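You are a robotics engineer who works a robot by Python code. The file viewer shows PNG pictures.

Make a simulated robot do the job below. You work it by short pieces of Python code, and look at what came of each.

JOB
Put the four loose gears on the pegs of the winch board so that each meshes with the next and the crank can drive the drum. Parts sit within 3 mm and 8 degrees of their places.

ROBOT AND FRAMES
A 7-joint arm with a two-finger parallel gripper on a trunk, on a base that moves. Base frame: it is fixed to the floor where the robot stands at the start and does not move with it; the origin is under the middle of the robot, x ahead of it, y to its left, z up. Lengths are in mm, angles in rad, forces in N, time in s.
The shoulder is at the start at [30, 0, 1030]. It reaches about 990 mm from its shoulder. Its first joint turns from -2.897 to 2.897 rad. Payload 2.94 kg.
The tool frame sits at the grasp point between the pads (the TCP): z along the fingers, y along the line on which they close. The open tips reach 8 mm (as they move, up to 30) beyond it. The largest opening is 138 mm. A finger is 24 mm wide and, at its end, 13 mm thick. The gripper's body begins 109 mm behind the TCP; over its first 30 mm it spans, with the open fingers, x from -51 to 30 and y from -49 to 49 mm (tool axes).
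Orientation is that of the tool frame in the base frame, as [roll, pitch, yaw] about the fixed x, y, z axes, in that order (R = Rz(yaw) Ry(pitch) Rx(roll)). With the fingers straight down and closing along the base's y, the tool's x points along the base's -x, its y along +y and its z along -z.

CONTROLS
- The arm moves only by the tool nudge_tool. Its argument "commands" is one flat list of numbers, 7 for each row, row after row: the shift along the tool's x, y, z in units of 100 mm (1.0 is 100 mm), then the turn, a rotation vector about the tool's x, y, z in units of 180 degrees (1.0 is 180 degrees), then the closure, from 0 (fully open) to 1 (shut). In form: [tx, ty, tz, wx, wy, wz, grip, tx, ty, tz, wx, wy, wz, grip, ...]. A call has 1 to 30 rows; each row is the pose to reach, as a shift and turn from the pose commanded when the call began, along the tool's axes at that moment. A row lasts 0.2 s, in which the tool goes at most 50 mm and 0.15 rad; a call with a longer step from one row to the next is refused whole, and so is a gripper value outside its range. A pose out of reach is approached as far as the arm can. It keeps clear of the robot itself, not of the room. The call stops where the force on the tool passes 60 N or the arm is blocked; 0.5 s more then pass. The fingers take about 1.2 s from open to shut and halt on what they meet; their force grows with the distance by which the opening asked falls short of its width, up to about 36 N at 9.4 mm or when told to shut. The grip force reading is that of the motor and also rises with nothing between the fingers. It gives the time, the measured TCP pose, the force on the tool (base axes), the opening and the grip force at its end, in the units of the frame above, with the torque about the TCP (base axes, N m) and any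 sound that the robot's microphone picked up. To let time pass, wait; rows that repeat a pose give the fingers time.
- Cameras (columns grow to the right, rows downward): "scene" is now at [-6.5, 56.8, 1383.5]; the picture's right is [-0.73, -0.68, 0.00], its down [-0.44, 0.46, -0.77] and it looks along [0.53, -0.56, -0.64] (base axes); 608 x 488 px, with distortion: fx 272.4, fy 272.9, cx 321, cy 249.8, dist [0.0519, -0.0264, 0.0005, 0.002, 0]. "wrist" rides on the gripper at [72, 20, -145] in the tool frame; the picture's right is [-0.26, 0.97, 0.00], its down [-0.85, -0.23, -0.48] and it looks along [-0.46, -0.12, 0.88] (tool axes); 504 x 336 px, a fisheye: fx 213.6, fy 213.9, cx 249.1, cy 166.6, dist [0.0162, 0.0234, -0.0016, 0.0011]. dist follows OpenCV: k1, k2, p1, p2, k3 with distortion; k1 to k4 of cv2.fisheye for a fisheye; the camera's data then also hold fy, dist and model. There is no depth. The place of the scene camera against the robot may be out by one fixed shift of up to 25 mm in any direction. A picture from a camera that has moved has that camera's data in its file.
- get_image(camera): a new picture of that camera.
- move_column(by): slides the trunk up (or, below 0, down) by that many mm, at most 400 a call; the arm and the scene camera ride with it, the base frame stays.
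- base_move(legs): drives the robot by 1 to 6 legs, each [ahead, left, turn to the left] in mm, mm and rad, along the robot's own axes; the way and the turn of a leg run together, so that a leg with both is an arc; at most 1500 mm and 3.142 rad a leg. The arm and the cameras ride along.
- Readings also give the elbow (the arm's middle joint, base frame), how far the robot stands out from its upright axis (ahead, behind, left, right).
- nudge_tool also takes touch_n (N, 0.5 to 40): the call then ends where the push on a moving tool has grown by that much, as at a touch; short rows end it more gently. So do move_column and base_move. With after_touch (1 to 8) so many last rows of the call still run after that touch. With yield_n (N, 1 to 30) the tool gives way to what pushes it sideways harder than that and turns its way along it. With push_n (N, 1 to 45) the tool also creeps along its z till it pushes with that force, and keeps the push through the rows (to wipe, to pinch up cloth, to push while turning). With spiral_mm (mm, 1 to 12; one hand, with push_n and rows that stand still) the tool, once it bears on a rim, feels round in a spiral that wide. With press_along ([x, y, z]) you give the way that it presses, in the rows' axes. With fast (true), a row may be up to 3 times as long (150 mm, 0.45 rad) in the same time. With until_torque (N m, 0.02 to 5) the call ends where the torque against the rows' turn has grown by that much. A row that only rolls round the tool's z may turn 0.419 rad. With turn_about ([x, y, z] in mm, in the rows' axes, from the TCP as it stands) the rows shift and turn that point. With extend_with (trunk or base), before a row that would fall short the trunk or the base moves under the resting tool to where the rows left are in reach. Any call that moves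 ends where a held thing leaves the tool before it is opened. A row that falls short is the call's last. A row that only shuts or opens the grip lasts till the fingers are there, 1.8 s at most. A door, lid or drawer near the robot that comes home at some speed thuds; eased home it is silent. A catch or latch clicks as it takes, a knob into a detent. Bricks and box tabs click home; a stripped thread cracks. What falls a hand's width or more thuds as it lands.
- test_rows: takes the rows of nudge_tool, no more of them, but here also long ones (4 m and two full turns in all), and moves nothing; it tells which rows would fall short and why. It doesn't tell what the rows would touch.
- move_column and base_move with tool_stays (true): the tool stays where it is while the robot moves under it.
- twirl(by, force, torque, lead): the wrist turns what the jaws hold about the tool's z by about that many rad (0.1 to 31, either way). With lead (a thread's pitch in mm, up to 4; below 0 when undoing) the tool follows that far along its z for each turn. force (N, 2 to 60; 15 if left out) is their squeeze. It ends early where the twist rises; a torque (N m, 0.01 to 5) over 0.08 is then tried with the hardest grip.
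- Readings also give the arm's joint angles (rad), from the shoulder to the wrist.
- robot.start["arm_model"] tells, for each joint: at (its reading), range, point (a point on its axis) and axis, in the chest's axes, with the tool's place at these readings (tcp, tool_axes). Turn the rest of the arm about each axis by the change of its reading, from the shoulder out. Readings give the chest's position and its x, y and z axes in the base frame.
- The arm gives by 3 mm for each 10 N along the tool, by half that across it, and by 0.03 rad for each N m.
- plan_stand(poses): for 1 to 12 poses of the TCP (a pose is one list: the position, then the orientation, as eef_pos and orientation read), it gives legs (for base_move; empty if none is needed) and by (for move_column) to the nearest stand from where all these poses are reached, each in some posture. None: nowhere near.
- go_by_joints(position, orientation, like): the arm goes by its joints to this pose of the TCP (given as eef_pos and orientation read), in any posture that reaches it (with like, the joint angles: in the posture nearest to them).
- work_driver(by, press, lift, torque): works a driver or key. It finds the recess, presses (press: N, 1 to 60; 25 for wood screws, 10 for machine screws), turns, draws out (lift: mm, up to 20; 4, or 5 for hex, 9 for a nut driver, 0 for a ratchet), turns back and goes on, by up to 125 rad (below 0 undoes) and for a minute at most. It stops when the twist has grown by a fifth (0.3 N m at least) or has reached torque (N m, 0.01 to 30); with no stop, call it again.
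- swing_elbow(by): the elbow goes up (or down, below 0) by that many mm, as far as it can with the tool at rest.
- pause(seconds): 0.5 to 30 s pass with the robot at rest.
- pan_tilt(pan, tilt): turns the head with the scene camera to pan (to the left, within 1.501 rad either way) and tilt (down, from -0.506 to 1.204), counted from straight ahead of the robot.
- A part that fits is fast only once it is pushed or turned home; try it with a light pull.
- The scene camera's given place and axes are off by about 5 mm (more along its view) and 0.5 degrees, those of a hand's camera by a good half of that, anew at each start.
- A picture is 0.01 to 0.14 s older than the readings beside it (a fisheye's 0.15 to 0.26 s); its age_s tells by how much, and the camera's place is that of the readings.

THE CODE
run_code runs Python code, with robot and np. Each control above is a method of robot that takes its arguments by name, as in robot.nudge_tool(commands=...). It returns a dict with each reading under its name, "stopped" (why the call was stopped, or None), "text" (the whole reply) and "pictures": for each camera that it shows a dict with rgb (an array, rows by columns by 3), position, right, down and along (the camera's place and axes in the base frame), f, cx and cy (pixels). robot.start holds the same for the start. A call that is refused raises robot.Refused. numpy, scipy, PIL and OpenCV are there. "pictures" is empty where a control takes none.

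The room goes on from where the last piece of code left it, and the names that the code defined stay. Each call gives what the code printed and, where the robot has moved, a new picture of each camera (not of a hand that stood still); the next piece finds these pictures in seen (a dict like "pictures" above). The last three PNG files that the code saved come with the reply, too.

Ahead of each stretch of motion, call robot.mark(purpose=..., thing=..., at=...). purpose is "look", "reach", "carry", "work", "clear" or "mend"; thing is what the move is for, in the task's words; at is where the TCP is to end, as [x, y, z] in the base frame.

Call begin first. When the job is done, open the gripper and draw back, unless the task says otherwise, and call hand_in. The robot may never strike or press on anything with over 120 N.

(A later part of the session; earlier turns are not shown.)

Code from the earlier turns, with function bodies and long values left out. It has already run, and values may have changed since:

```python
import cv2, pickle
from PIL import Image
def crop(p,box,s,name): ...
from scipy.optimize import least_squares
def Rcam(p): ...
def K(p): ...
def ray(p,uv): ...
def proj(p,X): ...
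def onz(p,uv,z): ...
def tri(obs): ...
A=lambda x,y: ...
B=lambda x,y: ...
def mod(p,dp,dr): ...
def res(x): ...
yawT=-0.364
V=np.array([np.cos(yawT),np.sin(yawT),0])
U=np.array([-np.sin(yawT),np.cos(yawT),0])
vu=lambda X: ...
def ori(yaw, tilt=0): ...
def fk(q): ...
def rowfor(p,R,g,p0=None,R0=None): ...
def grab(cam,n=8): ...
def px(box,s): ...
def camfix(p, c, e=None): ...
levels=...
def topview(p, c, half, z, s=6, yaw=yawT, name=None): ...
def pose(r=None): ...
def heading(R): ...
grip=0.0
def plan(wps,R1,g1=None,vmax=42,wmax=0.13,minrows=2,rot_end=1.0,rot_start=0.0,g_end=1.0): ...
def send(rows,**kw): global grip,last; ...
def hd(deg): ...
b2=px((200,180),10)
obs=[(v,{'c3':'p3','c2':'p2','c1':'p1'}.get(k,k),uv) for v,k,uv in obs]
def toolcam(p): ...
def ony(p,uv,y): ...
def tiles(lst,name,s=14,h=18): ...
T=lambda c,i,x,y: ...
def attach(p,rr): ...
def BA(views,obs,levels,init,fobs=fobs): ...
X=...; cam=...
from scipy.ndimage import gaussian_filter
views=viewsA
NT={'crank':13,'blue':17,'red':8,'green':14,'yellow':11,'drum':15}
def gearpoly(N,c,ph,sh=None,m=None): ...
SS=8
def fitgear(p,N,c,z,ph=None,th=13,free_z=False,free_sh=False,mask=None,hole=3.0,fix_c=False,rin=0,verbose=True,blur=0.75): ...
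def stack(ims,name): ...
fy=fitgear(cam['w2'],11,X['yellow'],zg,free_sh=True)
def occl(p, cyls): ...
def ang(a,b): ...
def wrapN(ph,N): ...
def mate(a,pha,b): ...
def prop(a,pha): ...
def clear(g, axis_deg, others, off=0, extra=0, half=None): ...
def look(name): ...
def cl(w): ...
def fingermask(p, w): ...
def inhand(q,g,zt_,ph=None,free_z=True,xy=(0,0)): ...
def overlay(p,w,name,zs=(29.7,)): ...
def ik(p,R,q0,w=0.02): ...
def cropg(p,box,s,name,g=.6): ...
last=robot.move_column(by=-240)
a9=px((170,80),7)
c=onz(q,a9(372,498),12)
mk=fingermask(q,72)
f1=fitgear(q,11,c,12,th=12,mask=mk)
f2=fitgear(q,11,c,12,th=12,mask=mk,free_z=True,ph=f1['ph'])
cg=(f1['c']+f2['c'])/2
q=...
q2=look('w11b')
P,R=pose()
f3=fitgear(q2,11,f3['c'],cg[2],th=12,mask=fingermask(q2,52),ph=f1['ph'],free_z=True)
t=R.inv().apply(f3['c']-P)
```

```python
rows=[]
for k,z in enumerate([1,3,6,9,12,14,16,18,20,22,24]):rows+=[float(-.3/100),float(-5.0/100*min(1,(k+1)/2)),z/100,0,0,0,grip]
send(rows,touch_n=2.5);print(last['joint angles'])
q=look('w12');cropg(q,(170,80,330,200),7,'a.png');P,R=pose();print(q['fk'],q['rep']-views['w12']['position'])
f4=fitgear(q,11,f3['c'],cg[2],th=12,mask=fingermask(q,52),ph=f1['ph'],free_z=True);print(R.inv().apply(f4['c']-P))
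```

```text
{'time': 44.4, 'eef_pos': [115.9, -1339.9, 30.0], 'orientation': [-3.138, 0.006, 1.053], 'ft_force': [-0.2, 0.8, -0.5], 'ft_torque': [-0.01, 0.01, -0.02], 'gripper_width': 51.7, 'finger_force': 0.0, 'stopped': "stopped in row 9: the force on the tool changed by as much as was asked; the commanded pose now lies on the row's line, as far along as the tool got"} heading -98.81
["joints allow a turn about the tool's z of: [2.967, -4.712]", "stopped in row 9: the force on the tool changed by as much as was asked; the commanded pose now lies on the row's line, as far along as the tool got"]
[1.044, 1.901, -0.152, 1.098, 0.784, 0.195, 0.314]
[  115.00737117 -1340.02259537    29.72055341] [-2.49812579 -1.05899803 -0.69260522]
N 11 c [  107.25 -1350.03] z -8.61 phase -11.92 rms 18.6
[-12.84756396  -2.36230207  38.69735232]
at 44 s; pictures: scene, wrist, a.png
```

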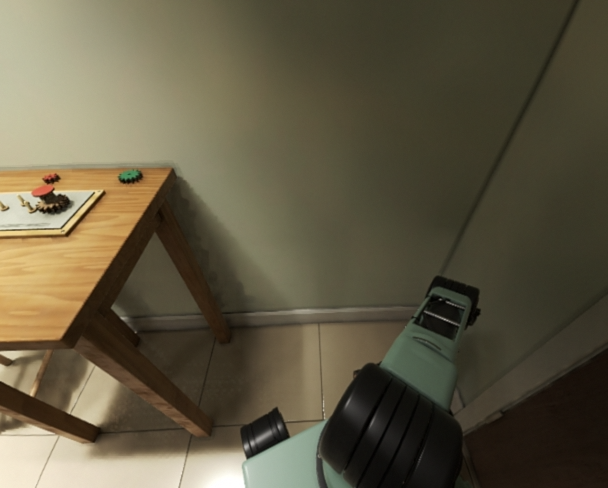

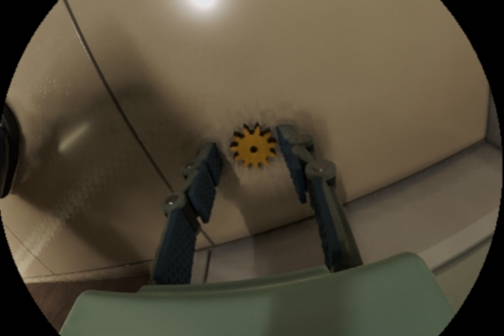

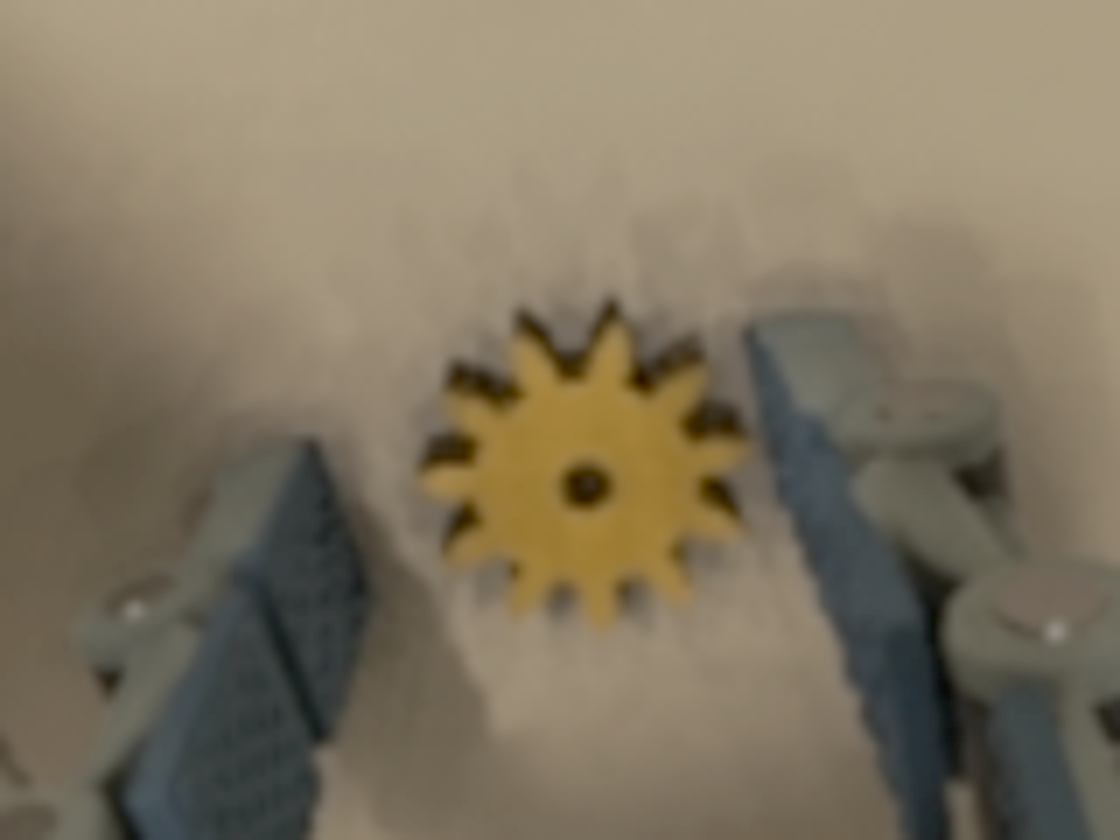

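```python
c=onz(q,a9(586,486),9.5)
for th in(8,10,12):
    f4=fitgear(q,11,c,9.5,th=th,mask=fingermask(q,52),ph=f1['ph'],free_z=True);print(th,R.inv().apply(f4['c']-P))
cc=onz(cam['w3'],px((170,100),7)(551,345),790.5)
for th in(8,10,12):
    f5=fitgear(cam['w3'],11,cc,790.5,th=th,mask=fingermask(cam['w3'],53.5),ph=fy['ph'],free_z=True);print(th,cam['w3']['tcp'][1].inv().apply(f5['c']-cam['w3']['tcp'][0]))
overlay(q,51.7,'a.png')
```

```text
N 11 c [  120.16 -1341.24] z 11.08 phase -8.92 rms 5.9
8 [ 1.05250427  4.43306208 18.89828966]
N 11 c [  119.86 -1341.58] z 10.33 phase -8.86 rms 5.5
10 [ 0.62303618  4.34164769 19.64883243]
N 11 c [  119.52 -1341.93] z 9.44 phase -8.81 rms 5.8
12 [ 0.15118129  4.22909458 20.5394443 ]
N 11 c [ 490.12 -673.44] z 789.95 phase -16.22 rms 12.3
8 [-0.3256618   0.03423704 24.64746457]
N 11 c [ 490.18 -673.38] z 789.99 phase -16.27 rms 11.7
10 [-3.98435355e-01 -4.68174298e-03  2.46101578e+01]
N 11 c [ 490.22 -673.37] z 790.07 phase -16.33 rms 11.6
12 [-0.42378595 -0.03155498 24.52804309]
at 44 s; pictures: a.png
```

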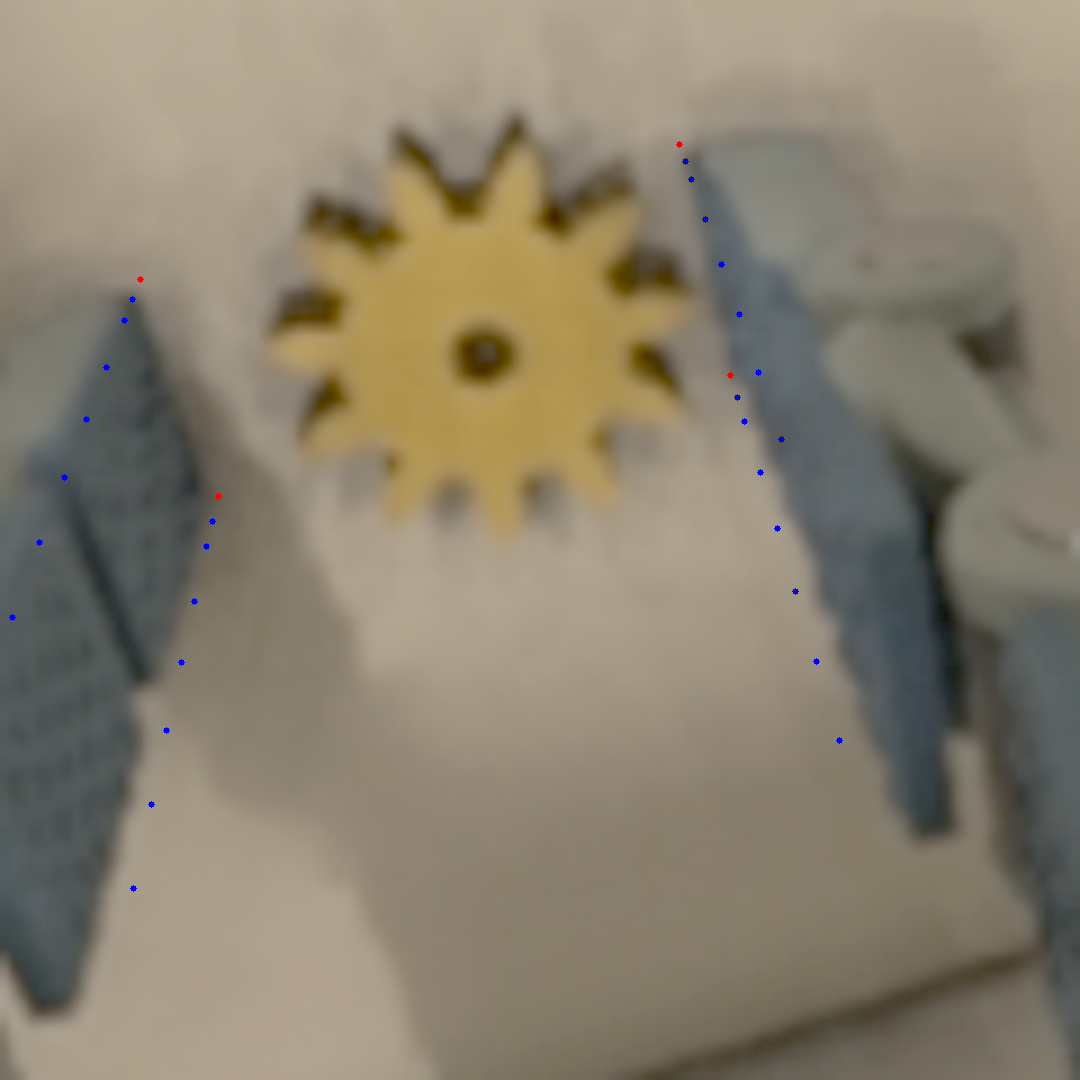

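```python
TH=10
def inhand(q,g,guess,ph,free_z=True,w=None):
    P,R=q['tcp'];c=P+R.apply(guess)
    f_=fitgear(q,NT[g],c,c[2],ph=ph,th=TH,free_z=free_z,mask=fingermask(q,last['gripper_width'] if w is None else w),verbose=False)
    f_['t']=R.inv().apply(f_['c']-P);f_['rel']=wrapN(f_['ph']-(heading(R)-yawT+np.pi/2),NT[g]);f_['uv']=proj(q,f_['c'])
    print('in hand',f_['t'].round(2),'tooth vs tool y',round(np.degrees(f_['rel']),2),'phase',round(np.degrees(f_['ph']),2),'px',f_['uv'].round(2));return f_
send([0,.015,-.006,0,0,0,cl(46), 0,.02,-.008,0,0,0,cl(40), 0,.02,-.008,0,0,0,cl(34), 0,.02,-.008,0,0,0,cl(34), 0,.02,-.008,0,0,0,cl(34)])
q=look('w13');h=inhand(q,'yellow',[0,0,20],f4['ph']);cropg(q,(190,100,310,200),8,'a.png')
```

```text
{'time': 45.9, 'eef_pos': [116.8, -1341.1, 30.8], 'orientation': [-3.138, -0.001, 1.053], 'ft_force': [0.2, 0.6, 0.4], 'ft_torque': [0.0, 0.0, -0.01], 'gripper_width': 38.3, 'finger_force': 14.3, 'stopped': None} heading -98.81
['mean force: [0.2, -0.1, -0.21]', "joints allow a turn about the tool's z of: [2.967, -4.712]"]
in hand [ 0.37 -0.59 21.67] tooth vs tool y 0.16 phase -8.65 px [247.38 149.58]
at 46 s; pictures: scene, wrist, a.png
```

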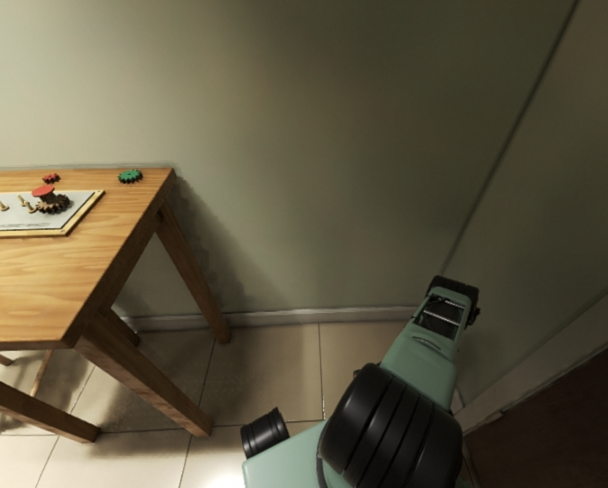

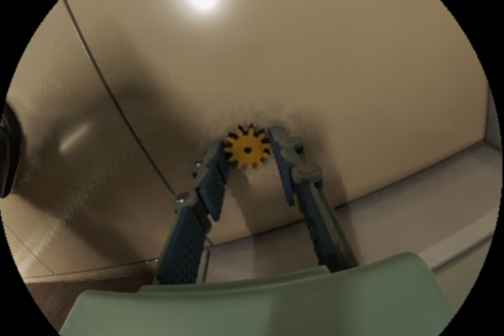

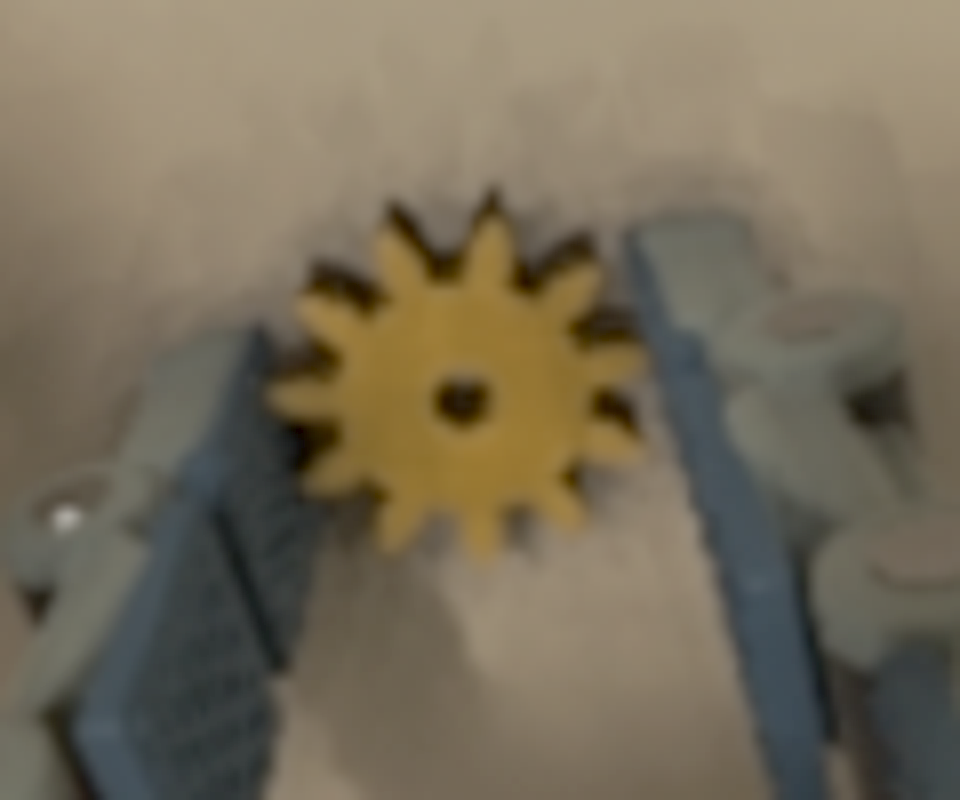

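```python
robot.mark(purpose="mend",thing="yellow gear",at=[117.,-1341.,46.])
send([0,0,-.04,0,0,0,grip, 0,0,-.10,0,0,0,grip, 0,0,-.15,0,0,0,grip])
q=look('w14');h=inhand(q,'yellow',h['t'],h['ph'])
last=robot.pause(seconds=2.0);print(last['time'],last['gripper_width'],last['finger_force'],last['ft_force'])
q=look('w15');h=inhand(q,'yellow',h['t'],h['ph']);cropg(q,(190,100,310,200),8,'a.png')
```

```text
{'time': 46.9, 'eef_pos': [116.8, -1341.1, 47.3], 'orientation': [-3.138, 0.0, 1.053], 'ft_force': [0.2, -0.1, -0.6], 'ft_torque': [0.01, -0.01, 0.0], 'gripper_width': 38.3, 'finger_force': 15.0, 'stopped': None} heading -98.81
["joints allow a turn about the tool's z of: [2.967, -4.887]"]
in hand [ 0.8  -0.44 20.6 ] tooth vs tool y 0.16 phase -8.65 px [247.41 149.62]
48.9 38.3 14.7 [0.1, 0.0, -0.7]
in hand [ 0.75 -0.46 20.71] tooth vs tool y 0.16 phase -8.65 px [247.4  149.62]
at 49 s; pictures: scene, wrist, a.png
```

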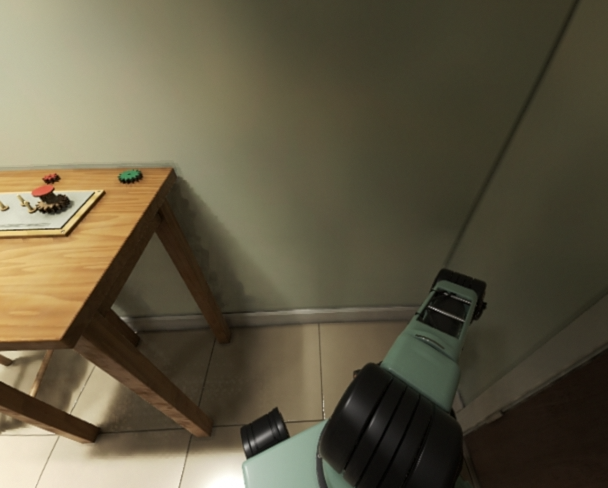

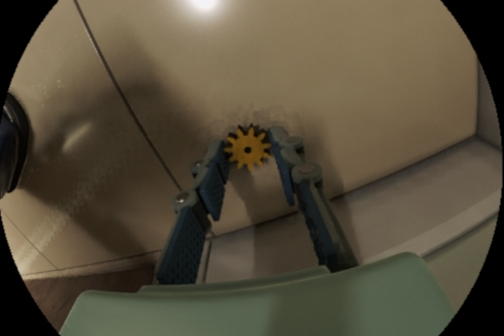

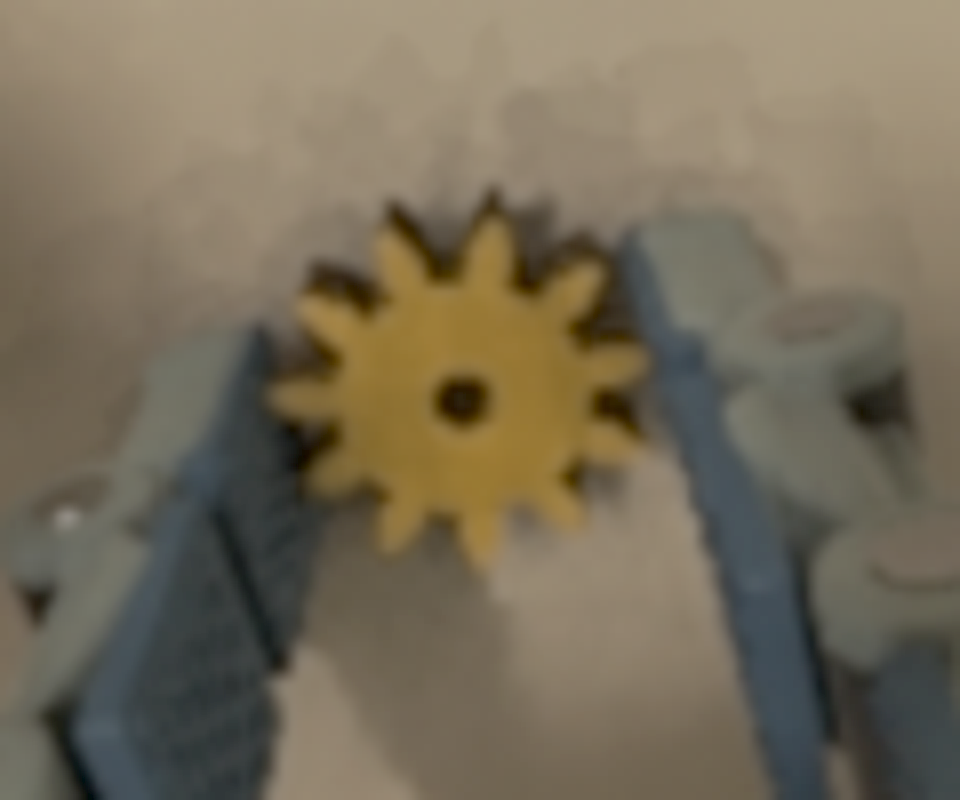

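```python
rows=plan([[125,-1325,200],[160,-1275,520],[185,-1245,720]],hd(0),vmax=42,rot_start=.1)
print(len(rows)//7,robot.test_rows(commands=rows)['text'])
robot.mark(purpose="mend",thing="yellow gear",at=[185.,-1245.,960.])
send(rows);print(last['joint angles'],last['elbow'])
q=look('w16');h=inhand(q,'yellow',h['t'],np.radians(-8.65+98.8))
if last['stopped'] is None:
    last=robot.move_column(by=240);print(last['text'])
    q=look('w17');h=inhand(q,'yellow',h['t'],h['ph'])
```

```text
22 every row is in reach
{'time': 53.8, 'eef_pos': [185.5, -1244.4, 720.4], 'orientation': [-3.139, 0.001, 2.773], 'ft_force': [-0.6, 0.0, -0.9], 'ft_torque': [0.03, 0.02, 0.02], 'gripper_width': 38.3, 'finger_force': 14.0, 'stopped': None} heading -0.26
["joints allow a turn about the tool's z of: [3.491, -2.443]"]
[0.763, 0.058, -0.131, 2.068, 0.007, 1.014, -0.534] [-7.2, -995.2, 1148.6]
in hand [ 0.46 -0.5  21.72] tooth vs tool y 0.3 phase -8.14 px [247.45 149.43]
time: 57.1
eef_pos: [185.2, -1245.3, 958.2]
orientation: [-3.139, 0.003, 2.771]
ft_force: [0.2, 0.6, -0.2]
ft_torque: [-0.01, -0.04, -0.02]
gripper_width: 38.3
finger_force: 14.6
joint angles: [0.74, 0.054, -0.154, 2.068, 0.009, 1.016, -0.532]
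elbow: [-5.9, -995.0, 1384.4]
trunk travel left (down, up): [-249.0, 204.0]
robot x, y, heading: [-71.4, -954.5, -0.006]
stands out: [317.0, 283.0, 283.0, 342.0]
chest position: [-75.7, -955.6, 1028.1]
chest axes: [[1.0, -0.0069, 0.0], [0.0069, 1.0, 0.0], [0.0, 0.0, 1.0]]
head pan, tilt: [-0.4, 0.798]
in hand [ 0.78 -0.4  20.88] tooth vs tool y 0.41 phase -8.15 px [247.46 149.48]
at 57 s; pictures: scene, wrist
```

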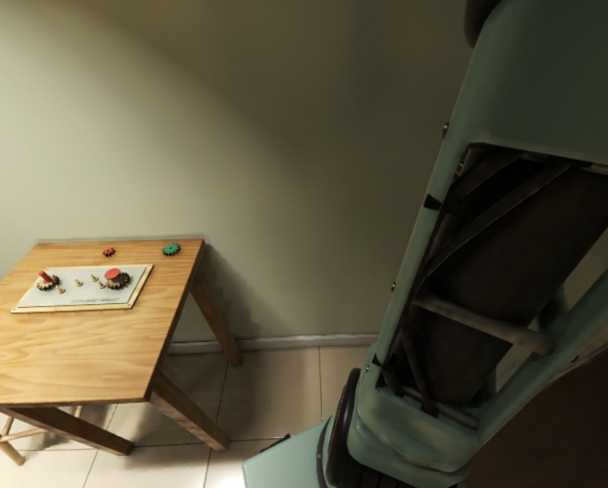

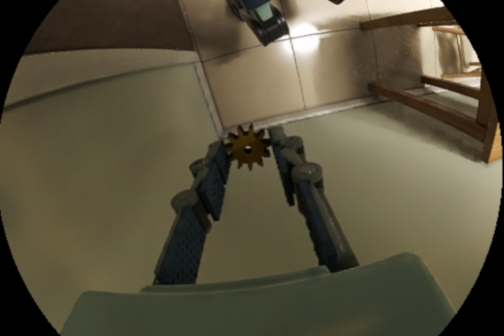

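```python
robot.mark(purpose="mend",thing="yellow gear",at=[275.,-622.,958.])
last=robot.base_move(legs=[[-17,355,0],[102,268,0]]);print(last['text'])
q=look('w18');h=inhand(q,'yellow',h['t'],h['ph'])
for k in('green','red','blue','drumtop','p1'):print(k,proj(q,X[k]).round(1))
cropg(q,(240,60,480,260),5,'a.png',1)
```

```text
time: 63.5
eef_pos: [276.4, -625.0, 958.6]
orientation: [-3.14, 0.004, 2.766]
ft_force: [-0.8, 0.0, 0.2]
ft_torque: [-0.01, 0.01, -0.02]
gripper_width: 38.3
finger_force: 14.6
joint angles: [0.74, 0.054, -0.154, 2.066, 0.009, 1.018, -0.536]
elbow: [82.9, -373.0, 1385.9]
trunk travel left (down, up): [-248.0, 206.0]
robot x, y, heading: [14.4, -334.1, -0.01]
stands out: [317.0, 283.0, 283.0, 343.0]
chest position: [16.6, -334.5, 1028.4]
chest axes: [[0.9999, -0.013, 0.0], [0.013, 0.9999, 0.0001], [0.0, -0.0001, 1.0]]
head pan, tilt: [-0.4, 0.798]
in hand [ 0.39 -0.49 21.86] tooth vs tool y 0.34 phase -8.51 px [247.49 149.44]
green [312.8 250.3]
red [381.1 230.1]
blue [455.4  97.3]
drumtop [355.7 215.6]
p1 [405.6 178.5]
at 63 s; pictures: scene, wrist, a.png
```

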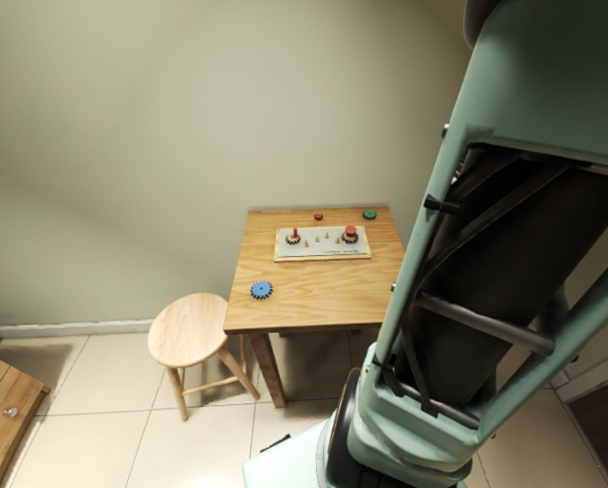

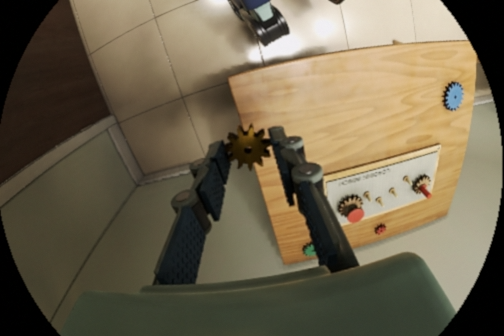

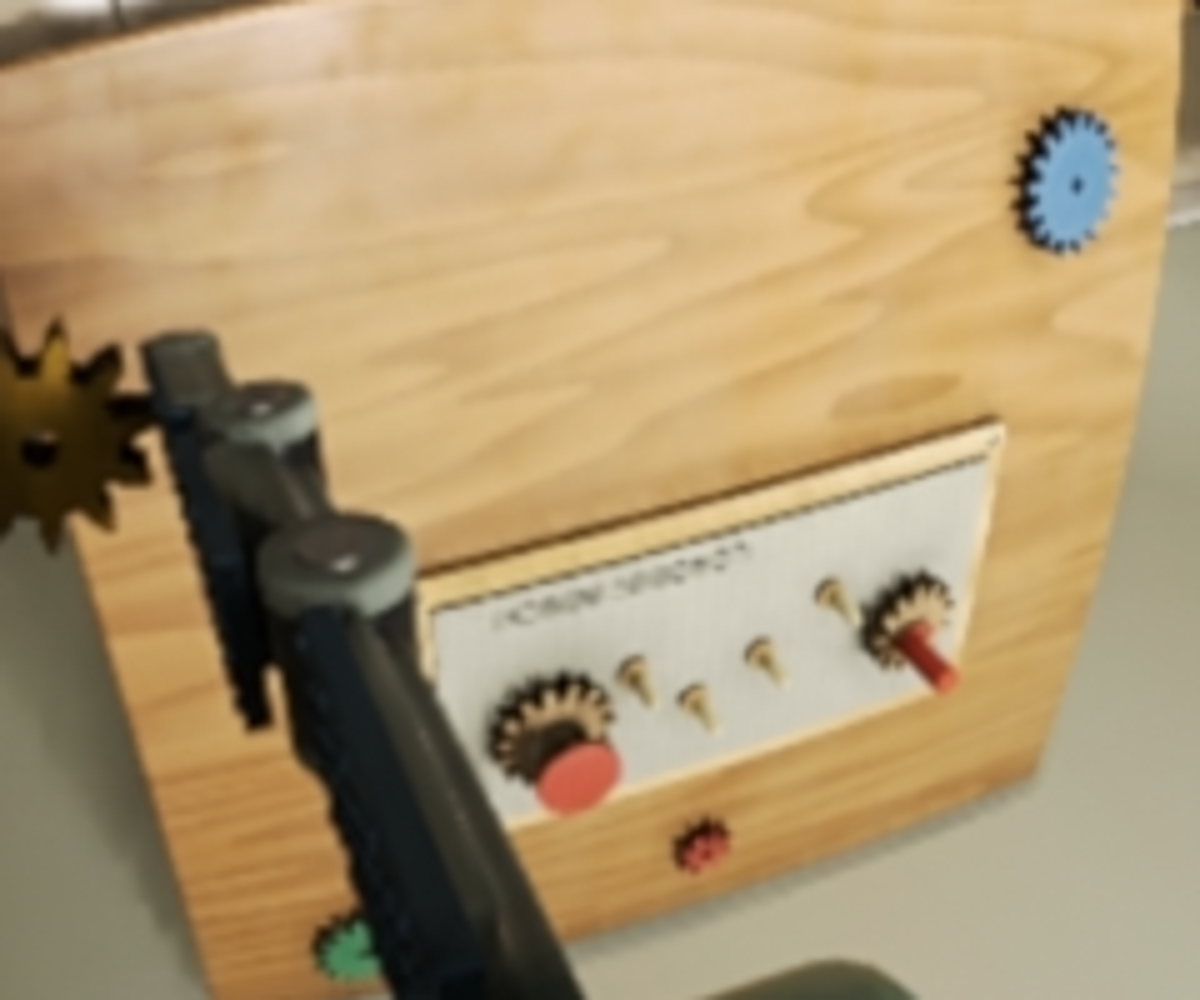

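```python
tgt=np.r_[X['p4'][:2],918]
rows=plan([[440,-560,945],tgt],hd(100.4),vmax=38)
print(len(rows)//7,robot.test_rows(commands=rows)['text'])
robot.mark(purpose="carry",thing="yellow gear",at=[float(X['p4'][0]),float(X['p4'][1]),826.])
send(rows);print(last['joint angles'])
q=look('w19');h=inhand(q,'yellow',h['t'],np.radians(-6));cropg(q,(190,70,320,230),7,'a.png',1)
```

```text
18 every row is in reach
{'time': 67.5, 'eef_pos': [537.9, -533.9, 919.3], 'orientation': [-3.141, -0.002, -1.754], 'ft_force': [-0.8, 0.9, -0.1], 'ft_torque': [0.0, 0.02, 0.02], 'gripper_width': 38.3, 'finger_force': 13.9, 'stopped': None} heading 100.36
["joints allow a turn about the tool's z of: [5.411, -1.92]"]
[0.529, 0.518, 0.215, 1.552, -0.122, 1.086, -1.684]
in hand [ 0.23 -0.56 22.08] tooth vs tool y 0.1 phase -5.9 px [247.46 149.52]
at 68 s; pictures: scene, wrist, a.png
```

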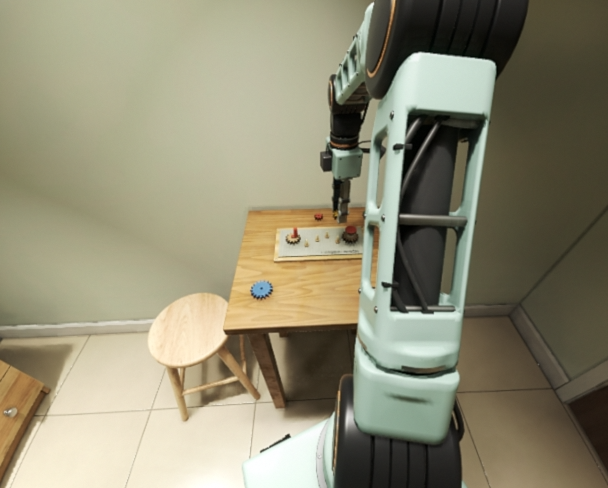

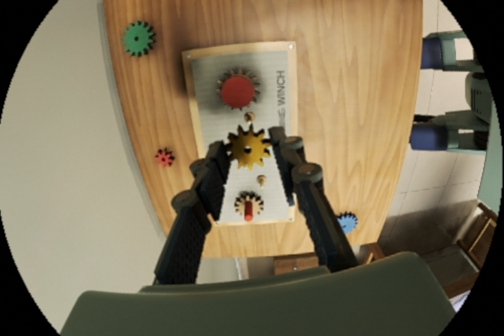

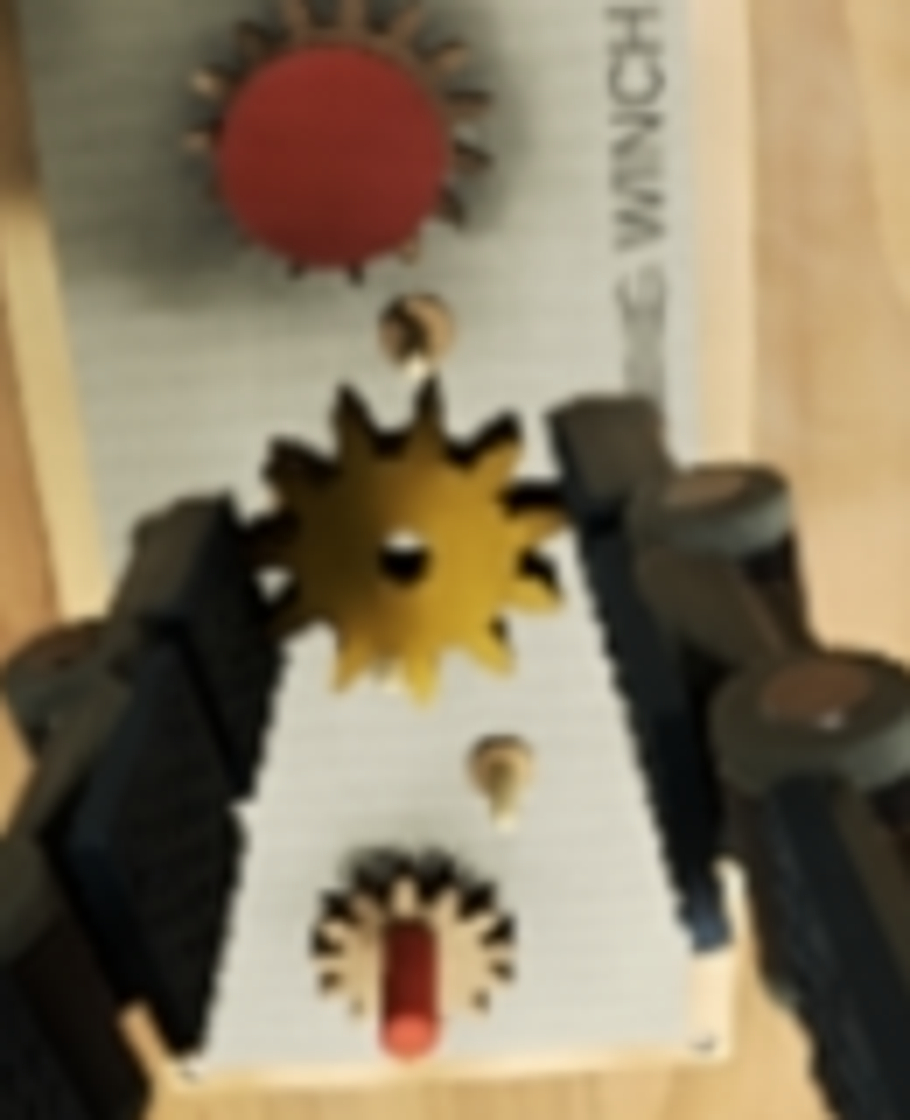

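```python
tt=np.linspace(0,2*np.pi,36,endpoint=False);CIRC=np.c_[np.cos(tt),np.sin(tt)]
def fitparts(p,c,parts,par,free=(),margin=3,mask=None,blur=.7,grad=False):
    # parts(par) -> list of (r0,z0,r1,z1) frusta about the upright axis through c, painted in order, z from c[2]
    allp=lambda cc,pr:[np.vstack([np.c_[cc[:2]+CIRC*r0,np.full(36,c[2]+z0)],np.c_[cc[:2]+CIRC*r1,np.full(36,c[2]+z1)]]) for r0,z0,r1,z1 in parts(pr)]
    uv=proj(p,np.vstack(allp(c,par)));lo=np.maximum(np.floor(uv.min(0)-margin-2).astype(int),0);hi=np.minimum(np.ceil(uv.max(0)+margin+3).astype(int),p['rgb'].shape[1::-1])
    img=(p['rgbf'] if 'rgbf' in p else p['rgb'].astype(float))[lo[1]:hi[1],lo[0]:hi[0]];H,W=img.shape[:2];Y=img.reshape(-1,3)
    yy,xx=np.mgrid[:H,:W];gx=(xx.ravel()-W/2)/W;gy=(yy.ravel()-H/2)/H;UV=np.c_[xx.ravel()+lo[0],yy.ravel()+lo[1]]
    def layers(cc,pr):
        cov=np.zeros((H*SS,W*SS),np.float32);L=[]
        for P in allp(cc,pr)[::-1]:
            im=np.zeros((H*SS,W*SS),np.uint8);q_=(proj(p,P)-lo+.5)*SS-.5
            cv2.fillConvexPoly(im,cv2.convexHull(np.round(q_*16).astype(np.int32)),255,cv2.LINE_AA,4)
            a=im/np.float32(255)*(1-cov);cov+=a;L.append(gaussian_filter(cv2.resize(a,(W,H),interpolation=cv2.INTER_AREA),blur).ravel())
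        return L
    ok=cv2.dilate((sum(layers(c,par)).reshape(H,W)>.4).astype(np.uint8),cv2.getStructuringElement(cv2.MORPH_ELLIPSE,(2*margin+1,2*margin+1))).ravel()>0
    if mask is not None: ok&=mask(None,UV)
    def model(x):
        L=layers(x[:2],x[2:]);bg=1-sum(L);A_=L+[bg,bg*gx,bg*gy]
        if grad:A_+=[l*g for l in L for g in(gx,gy)]
        A_=np.array(A_).T;return A_@np.linalg.lstsq(A_[ok],Y[ok],rcond=1e-6)[0]
    rs=lambda x:(model(x)-Y)[ok].ravel()
    x=np.r_[c[:2],par].astype(float);idx=[0,1]+[2+i for i in free]
    for it in range(12):
        r0=rs(x);wt=1/np.sqrt(1+(r0/20)**2);J=[]
        for i in idx:d=np.zeros(len(x));d[i]=.2;J.append((rs(x+d)-rs(x-d))/.4)
        st=np.linalg.lstsq(np.array(J).T*wt[:,None],-r0*wt,rcond=None)[0];x[idx]+=np.clip(st,-1,1)
        if np.abs(st).max()<.015:break
    mo=model(x);mo[~ok]=Y[~ok]*.5
    vis=cv2.resize(np.clip(np.hstack([img,mo.reshape(H,W,3)]),0,255).astype(np.uint8),None,fx=8,fy=8,interpolation=cv2.INTER_CUBIC)
    cc=np.r_[x[:2],c[2]];return dict(c=cc,par=x[2:],uv=proj(p,cc),vis=vis,rms=rs(x).std())
pegparts=lambda a:[(a[0],-a[1],a[0],0),(a[0],0,a[0],0),(a[2],0,a[2],a[3]),(a[2],a[3],a[2]*.35,a[3]+a[4])]
pegpar=[6,4,2.5,16,4]
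def row(ims):
    H=max(i.shape[0] for i in ims);return np.hstack([np.pad(i,((0,H-i.shape[0]),(0,6),(0,0))) for i in ims])
b5=px((170,80),6);b18=px((240,60),5);b19=px((190,70),7)
clicks={'w2':{'p3':b2(450,684),'p2':b2(553,797)},'w5':{'p3':b5(455,660),'p2':b5(527,752),'p1':b5(615,833)},
'w18':{'p4':b18(634,675),'p3':b18(696,703),'p2':b18(761,654),'p1':b18(832,596)},'w19':{'p4':b19(416,331),'p1':b19(501,768)}}
R_=[]
for v,cl_ in clicks.items():
    ims=[]
    for k,uv in cl_.items():
        f_=fitparts(cam[v],onz(cam[v],uv,X['p1'][2]),pegparts,pegpar,free=(0,1,2,3),margin=2);ims.append(f_['vis'])
        print(v,k,f_['c'].round(1),f_['par'].round(2),round(f_['rms'],1))
    R_.append(row(ims))
stack(R_,'a.png')
```

```text
w2 p3 [ 571.  -513.   794.8] [ 5.39  6.68  2.19 13.84  4.  ] 16.8
w2 p2 [ 568.1 -482.7  794.8] [ 6.09  0.14  2.2  15.31  4.  ] 9.1
w5 p3 [ 572.3 -512.9  794.8] [ 6.3   3.48  2.01 13.48  4.  ] 10.3
w5 p2 [ 570.4 -479.3  794.8] [ 6.12  2.83  2.54 12.48  4.  ] 8.3
w5 p1 [ 562.6 -442.4  794.8] [ 6.31  1.59  2.1  14.26  4.  ] 6.8
w18 p4 [ 536.3 -535.3  794.8] [ 7.03  0.43  2.01 14.04  4.  ] 7.9
w18 p3 [ 570.5 -515.3  794.8] [ 6.37  2.6   2.33 11.74  4.  ] 5.6
w18 p2 [ 568.5 -481.5  794.8] [ 6.89  2.    2.53 10.82  4.  ] 4.6
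w18 p1 [ 561.  -444.2  794.8] [ 5.98  3.81  0.29 13.2   4.  ] 20.8
w19 p4 [ 538.7 -534.   794.8] [ 6.03  5.22  1.76 19.19  4.  ] 18.9
w19 p1 [ 562.8 -442.7  794.8] [ 5.61  4.08  2.19 11.97  4.  ] 10.9
at 68 s; pictures: a.png
```

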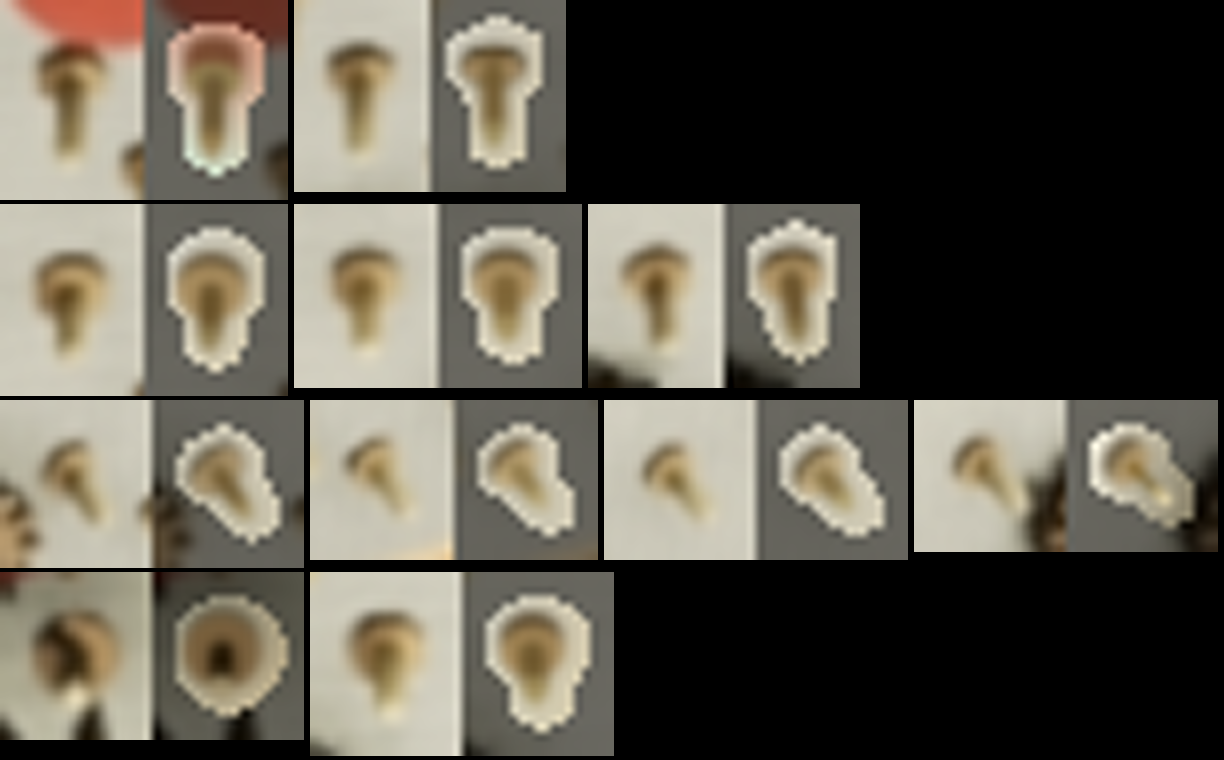

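```python
pegpar=[6,3,2.3,13,4]
capparts=lambda a:[(a[0],-a[1],a[0],0),(a[0],0,a[0],0)]
def redfit(p,c,r,thr=.5,rng=None):
    # circle fit to the edge of a red top face (far half and flanks, where no side face shows)
    img=(p['rgbf'] if 'rgbf' in p else p['rgb'].astype(float));red=((img[...,0]-img[...,1])/(img[...,0]+img[...,1]+10)).astype(np.float32)
    c=np.array(c,float)
    for it in range(3):
        E_=[]
        for a in np.linspace(0,2*np.pi,72,endpoint=False):
            d=np.array([np.cos(a),np.sin(a),0]);rr=np.linspace(r-4,r+4,41);uv=proj(p,c+rr[:,None]*d).astype(np.float32)
            col=cv2.remap(img.astype(np.float32),uv[None,:,0],uv[None,:,1],cv2.INTER_LINEAR)[0]
            ci,co=col[:5].mean(0),col[-5:].mean(0)
            if np.linalg.norm(ci-co)<35 or co[1]<ci[1]+20:continue
            s_=(col-co)@(ci-co)/((ci-co)@(ci-co));E_.append(c[:2]+d[:2]*(r-4+8*np.clip(s_,0,1).mean()))
        E_=np.array(E_);f=least_squares(lambda x:np.linalg.norm(E_-x[:2],axis=1)-x[2],[c[0],c[1],r],loss='soft_l1',f_scale=.3);c[:2]=f.x[:2];r=f.x[2]
    return c,r,len(E_)
for v in('w1','w2','w3','w5','w6','w18','w19'):
    f_=fitparts(cam[v],X['drumtop'],capparts,[17.5,3],free=(0,),margin=2);print(v,f_['c'].round(1),f_['par'].round(2),round(f_['rms'],1))
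ims=[]
for v in('w5','w19','w18','w6'):
    ims.append(topview(cam[v],(X['p2']+X['p3'])/2+[0,0,0],(160,85),790,3))
stack(ims[:2],'a.png');stack(ims[2:],'b.png')
```

```text
w1 [ 532.3 -572.9  831.8] [16.56  3.  ] 18.2
w2 [ 532.8 -573.1  831.8] [16.86  3.  ] 25.8
w3 [ 530.6 -577.   831.8] [15.96  3.  ] 31.0
w5 [ 533.7 -571.9  831.8] [16.57  3.  ] 17.3
w6 [ 530.7 -575.   831.8] [17.23  3.  ] 17.1
w18 [ 530.1 -575.3  831.8] [18.18  3.  ] 25.5
w19 [ 532.8 -572.7  831.8] [16.78  3.  ] 9.5
at 68 s; pictures: a.png, b.png
```

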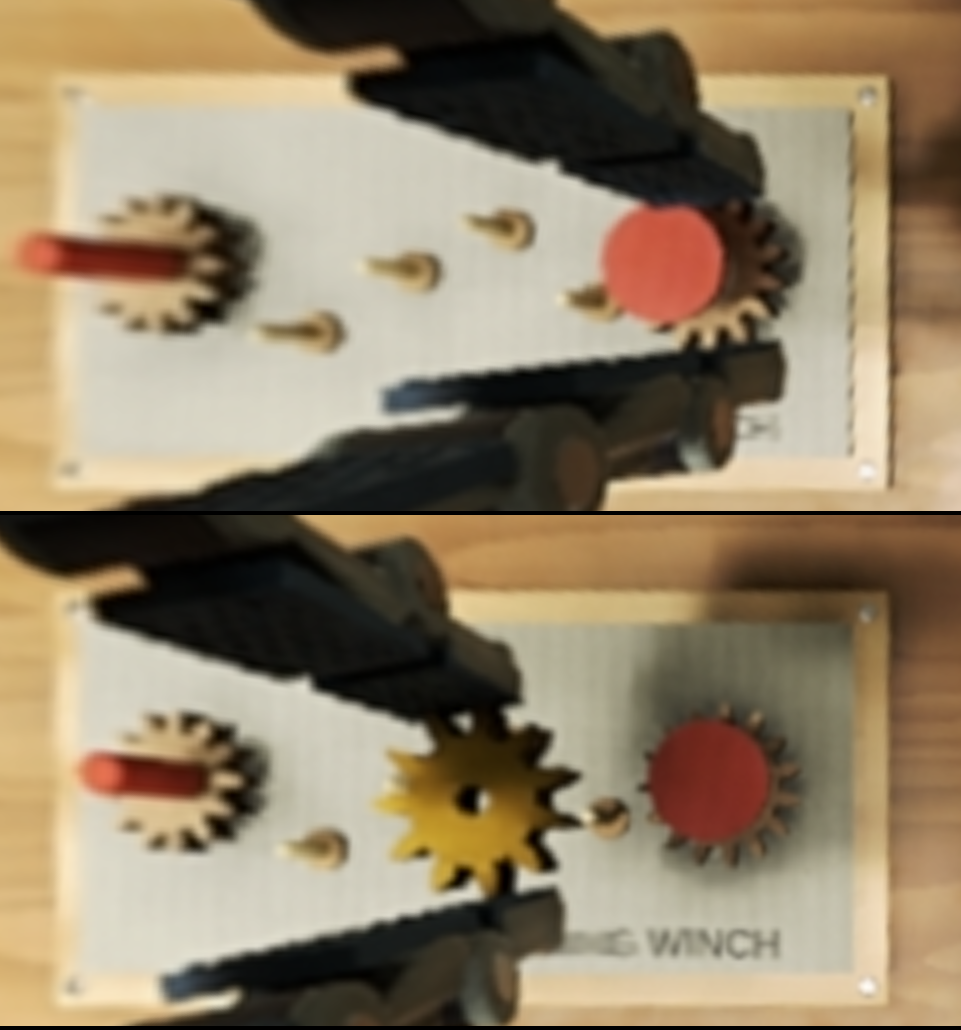

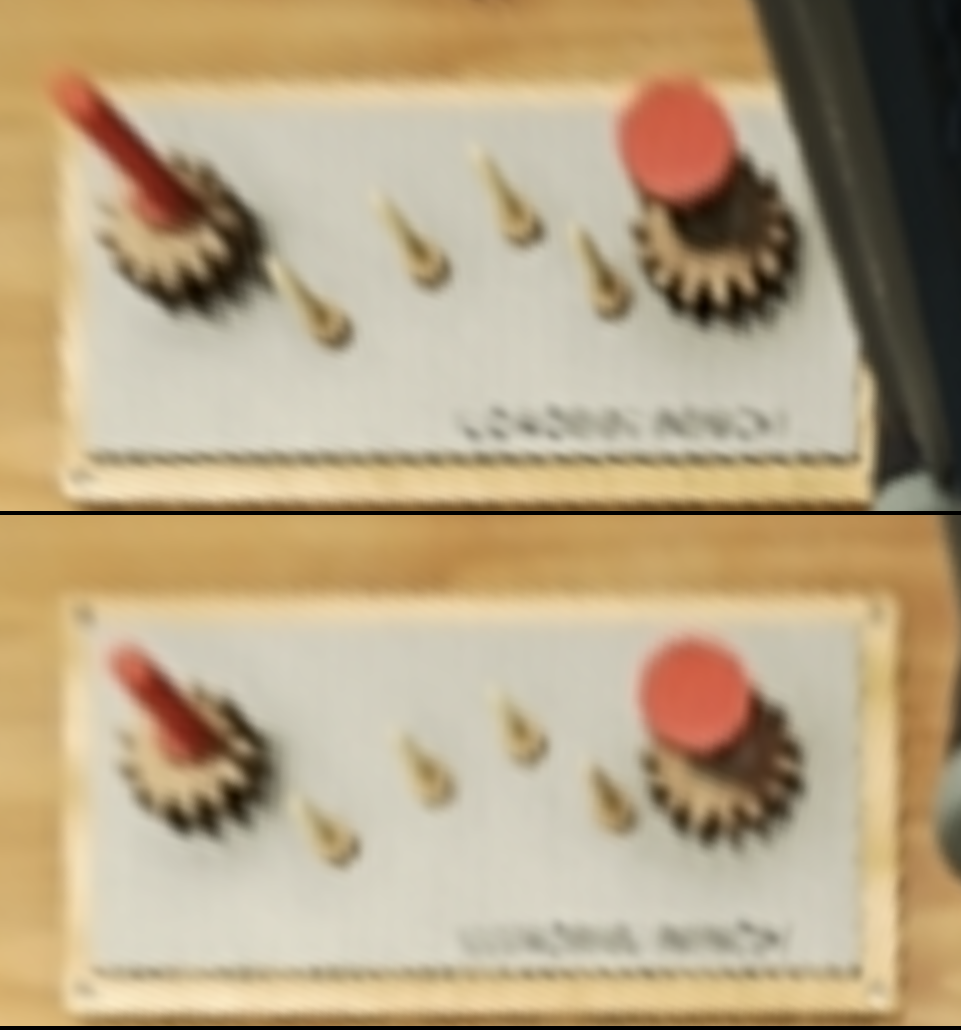

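```python
c23=(X['p2']+X['p3'])/2
def unrect(v,x,y): return proj(cam[v],np.r_[c23[:2],790]-(x/3-160)*U-(y/3-85)*V)
O=[o for o in obs if o[1].startswith(('tab','board')) or (o[0][0]=='s' and o[1] in('blue','red','green','yellow','drumtop'))]
for v,d in {'w5':dict(sBL=(72,94),sBR=(868,97),sFL=(68,470),sFR=(868,470)),'w19':dict(sBL=(75,92),sBR=(868,98),sFL=(70,471),sFR=(868,471)),'w6':dict(sBL=(84,98),sBR=(877,97),sFL=(85,474),sFR=(877,475))}.items():
    for k,xy in d.items():O.append((v,k,unrect(v,*xy)))
for v in('w1','w2','w5','w6','w18','w19'):
    c,r_,n=redfit(cam[v],X['drumtop'],17);print(v,c.round(2),round(r_,2),n);O.append((v,'drumtop',proj(cam[v],c)))
pegobs={'w2':['p2'],'w5':['p1','p2','p3'],'w18':['p2','p3','p4'],'w19':['p1'],'w6':['p1','p2','p3','p4'],'w1':['p2','p3','p4']}
for v,ks in pegobs.items():
    for k in ks:
        c=onz(cam[v],clicks[v][k],X['p1'][2]) if v in clicks else X[k]
        f_=fitparts(cam[v],c,pegparts,pegpar,margin=2);O.append((v,k,f_['uv']))
O.append(('w19','p4',b19(416,332)))
PH0={'blue':-9.6,'red':-15.4,'green':3.6,'yellow':-16.3}
for v,ks in {'w0':['blue','red'],'w1':['blue','red','green','yellow'],'w2':['green','yellow'],'w3':['green','yellow'],'w5':['green'],'w6':['blue','red'],'w18':['blue','red'],'w19':['green','red']}.items():
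    for k in ks:
        print(v,k,end=' ');f_=fitgear(cam[v],NT[k],X[k],X[k][2],ph=np.radians(PH0[k]),th=10);O.append((v,k,proj(cam[v],f_['c'])))
VW={v:views[v] for v in('s0','s1','w0','w1','w2','w3','w5','w6','w18','w19')}
levels2=levels+[['sBL','sBR','sFL','sFR']]
f,(cs2,cw2,Z2,E2,X2,cam2)=BA(VW,O,levels2,X)
print(f.cost,cw2.round(4),Z2);print(dict(zip(VW,E2[:,:3].round(1).tolist())))
for k in X2:print(k,X2[k].round(2))
for v,k,uv in O:
    e=proj(cam2[v],X2[k])-uv
    if np.abs(e).max()>.45:print(v,k,e.round(2))
print([np.linalg.norm((X2[a]-X2[b])[:2]).round(2) for a,b in(('p1','p2'),('p2','p3'),('p3','p4'),('p4','drumtop'))])
```

```text
w1 [ 531.06 -572.87  831.82] 17.56 54
w2 [ 532.37 -573.    831.82] 17.17 49
w5 [ 533.03 -572.71  831.82] 18.13 36
w6 [ 531.14 -573.85  831.82] 17.24 53
w18 [ 531.28 -573.28  831.82] 16.95 51
w19 [ 533.35 -571.97  831.82] 17.38 49
w0 blue N 17 c [ 463.88 -280.46] z 791.48 phase -9.38 rms 6.7
w0 red N 8 c [ 676.22 -533.99] z 791.46 phase -16.7 rms 3.6
w1 blue N 17 c [ 463.68 -279.98] z 791.48 phase -9.55 rms 6.9
w1 red N 8 c [ 676.8  -533.18] z 791.46 phase -15.5 rms 4.5
w1 green N 14 c [ 617.65 -694.74] z 791.47 phase 2.75 rms 4.9
w1 yellow N 11 c [ 490.39 -672.2 ] z 791.51 phase 16.34 rms 7.5
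w2 green N 14 c [ 617.85 -694.32] z 791.47 phase 3.7 rms 6.6
w2 yellow N 11 c [ 490.44 -672.25] z 791.51 phase -16.28 rms 9.5
w3 green N 14 c [ 616.82 -695.86] z 791.47 phase 3.78 rms 7.2
w3 yellow N 11 c [ 489.82 -673.93] z 791.51 phase -16.35 rms 11.5
w5 green N 14 c [ 619.41 -693.25] z 791.47 phase 3.79 rms 5.1
w6 blue N 17 c [ 461.92 -282.63] z 791.48 phase -9.02 rms 7.2
w6 red N 8 c [ 675.85 -534.31] z 791.46 phase -14.11 rms 4.0
w18 blue N 17 c [ 462.07 -281.3 ] z 791.48 phase -9.41 rms 8.4
w18 red N 8 c [ 676.11 -533.44] z 791.46 phase -16.89 rms 5.0
w19 green N 14 c [ 618.95 -693.38] z 791.47 phase 3.81 rms 5.2
w19 red N 8 c [ 677.94 -532.33] z 791.46 phase -16.2 rms 6.6
30.76358133377236 [ 8.8900e-02 -7.8350e-01  8.3257e+00 -1.3000e-03  1.0000e-03 -4.5000e-03] {'h': np.float64(27.949690855973525), 'o': np.float64(7.561548983814248)}
{'s0': [-0.2, 0.1, 0.1], 's1': [0.1, -0.2, -0.1], 'w0': [-0.0, 0.6, 0.5], 'w1': [1.2, -0.3, -0.1], 'w2': [-0.6, -0.3, -0.1], 'w3': [0.4, 1.0, 0.3], 'w5': [-0.7, -0.5, -0.3], 'w6': [0.3, 0.3, 0.2], 'w18': [0.2, 0.1, -0.1], 'w19': [-0.5, -0.4, -0.3]}
blue [ 463.57 -278.77  790.1 ]
boardBL [ 672.66 -385.44  788.63]
boardBR [ 574.31 -645.56  788.61]
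boardFL [ 545.44 -336.34  788.61]
boardFR [ 445.77 -596.93  788.6 ]
drumtop [ 532.58 -572.55  830.37]
green [ 618.67 -694.41  790.09]
p1 [ 561.39 -443.47  794.42]
p2 [ 568.78 -480.76  794.4 ]
p3 [ 570.57 -514.3   794.41]
p4 [ 537.34 -534.12  794.46]
red [ 677.33 -532.53  790.09]
sBL [ 666.13 -390.97  788.94]
sBR [ 570.97 -638.17  788.95]
sFL [ 549.01 -345.1   788.96]
sFR [ 454.24 -593.8   788.92]
tabBL [ 814.44 -327.41  776.42]
tabBR [ 640.72 -781.84  776.43]
tabFL [ 396.32 -168.25  776.42]
tabFR [ 223.8  -623.64  776.41]
yellow [ 490.56 -672.27  790.1 ]
s0 tabFR [1.1  0.44]
s1 blue [0.04 0.53]
s1 tabFR [-0.32 -0.55]
s1 boardFL [ 0.05 -0.61]
s1 boardFR [ 0.37 -0.51]
w1 tabFL [-0.49 -0.31]
w5 drumtop [-0.03  0.51]
[np.float64(38.01), np.float64(33.59), np.float64(38.69), np.float64(38.72)]
at 68 s; pictures: none, as the robot has not moved
```

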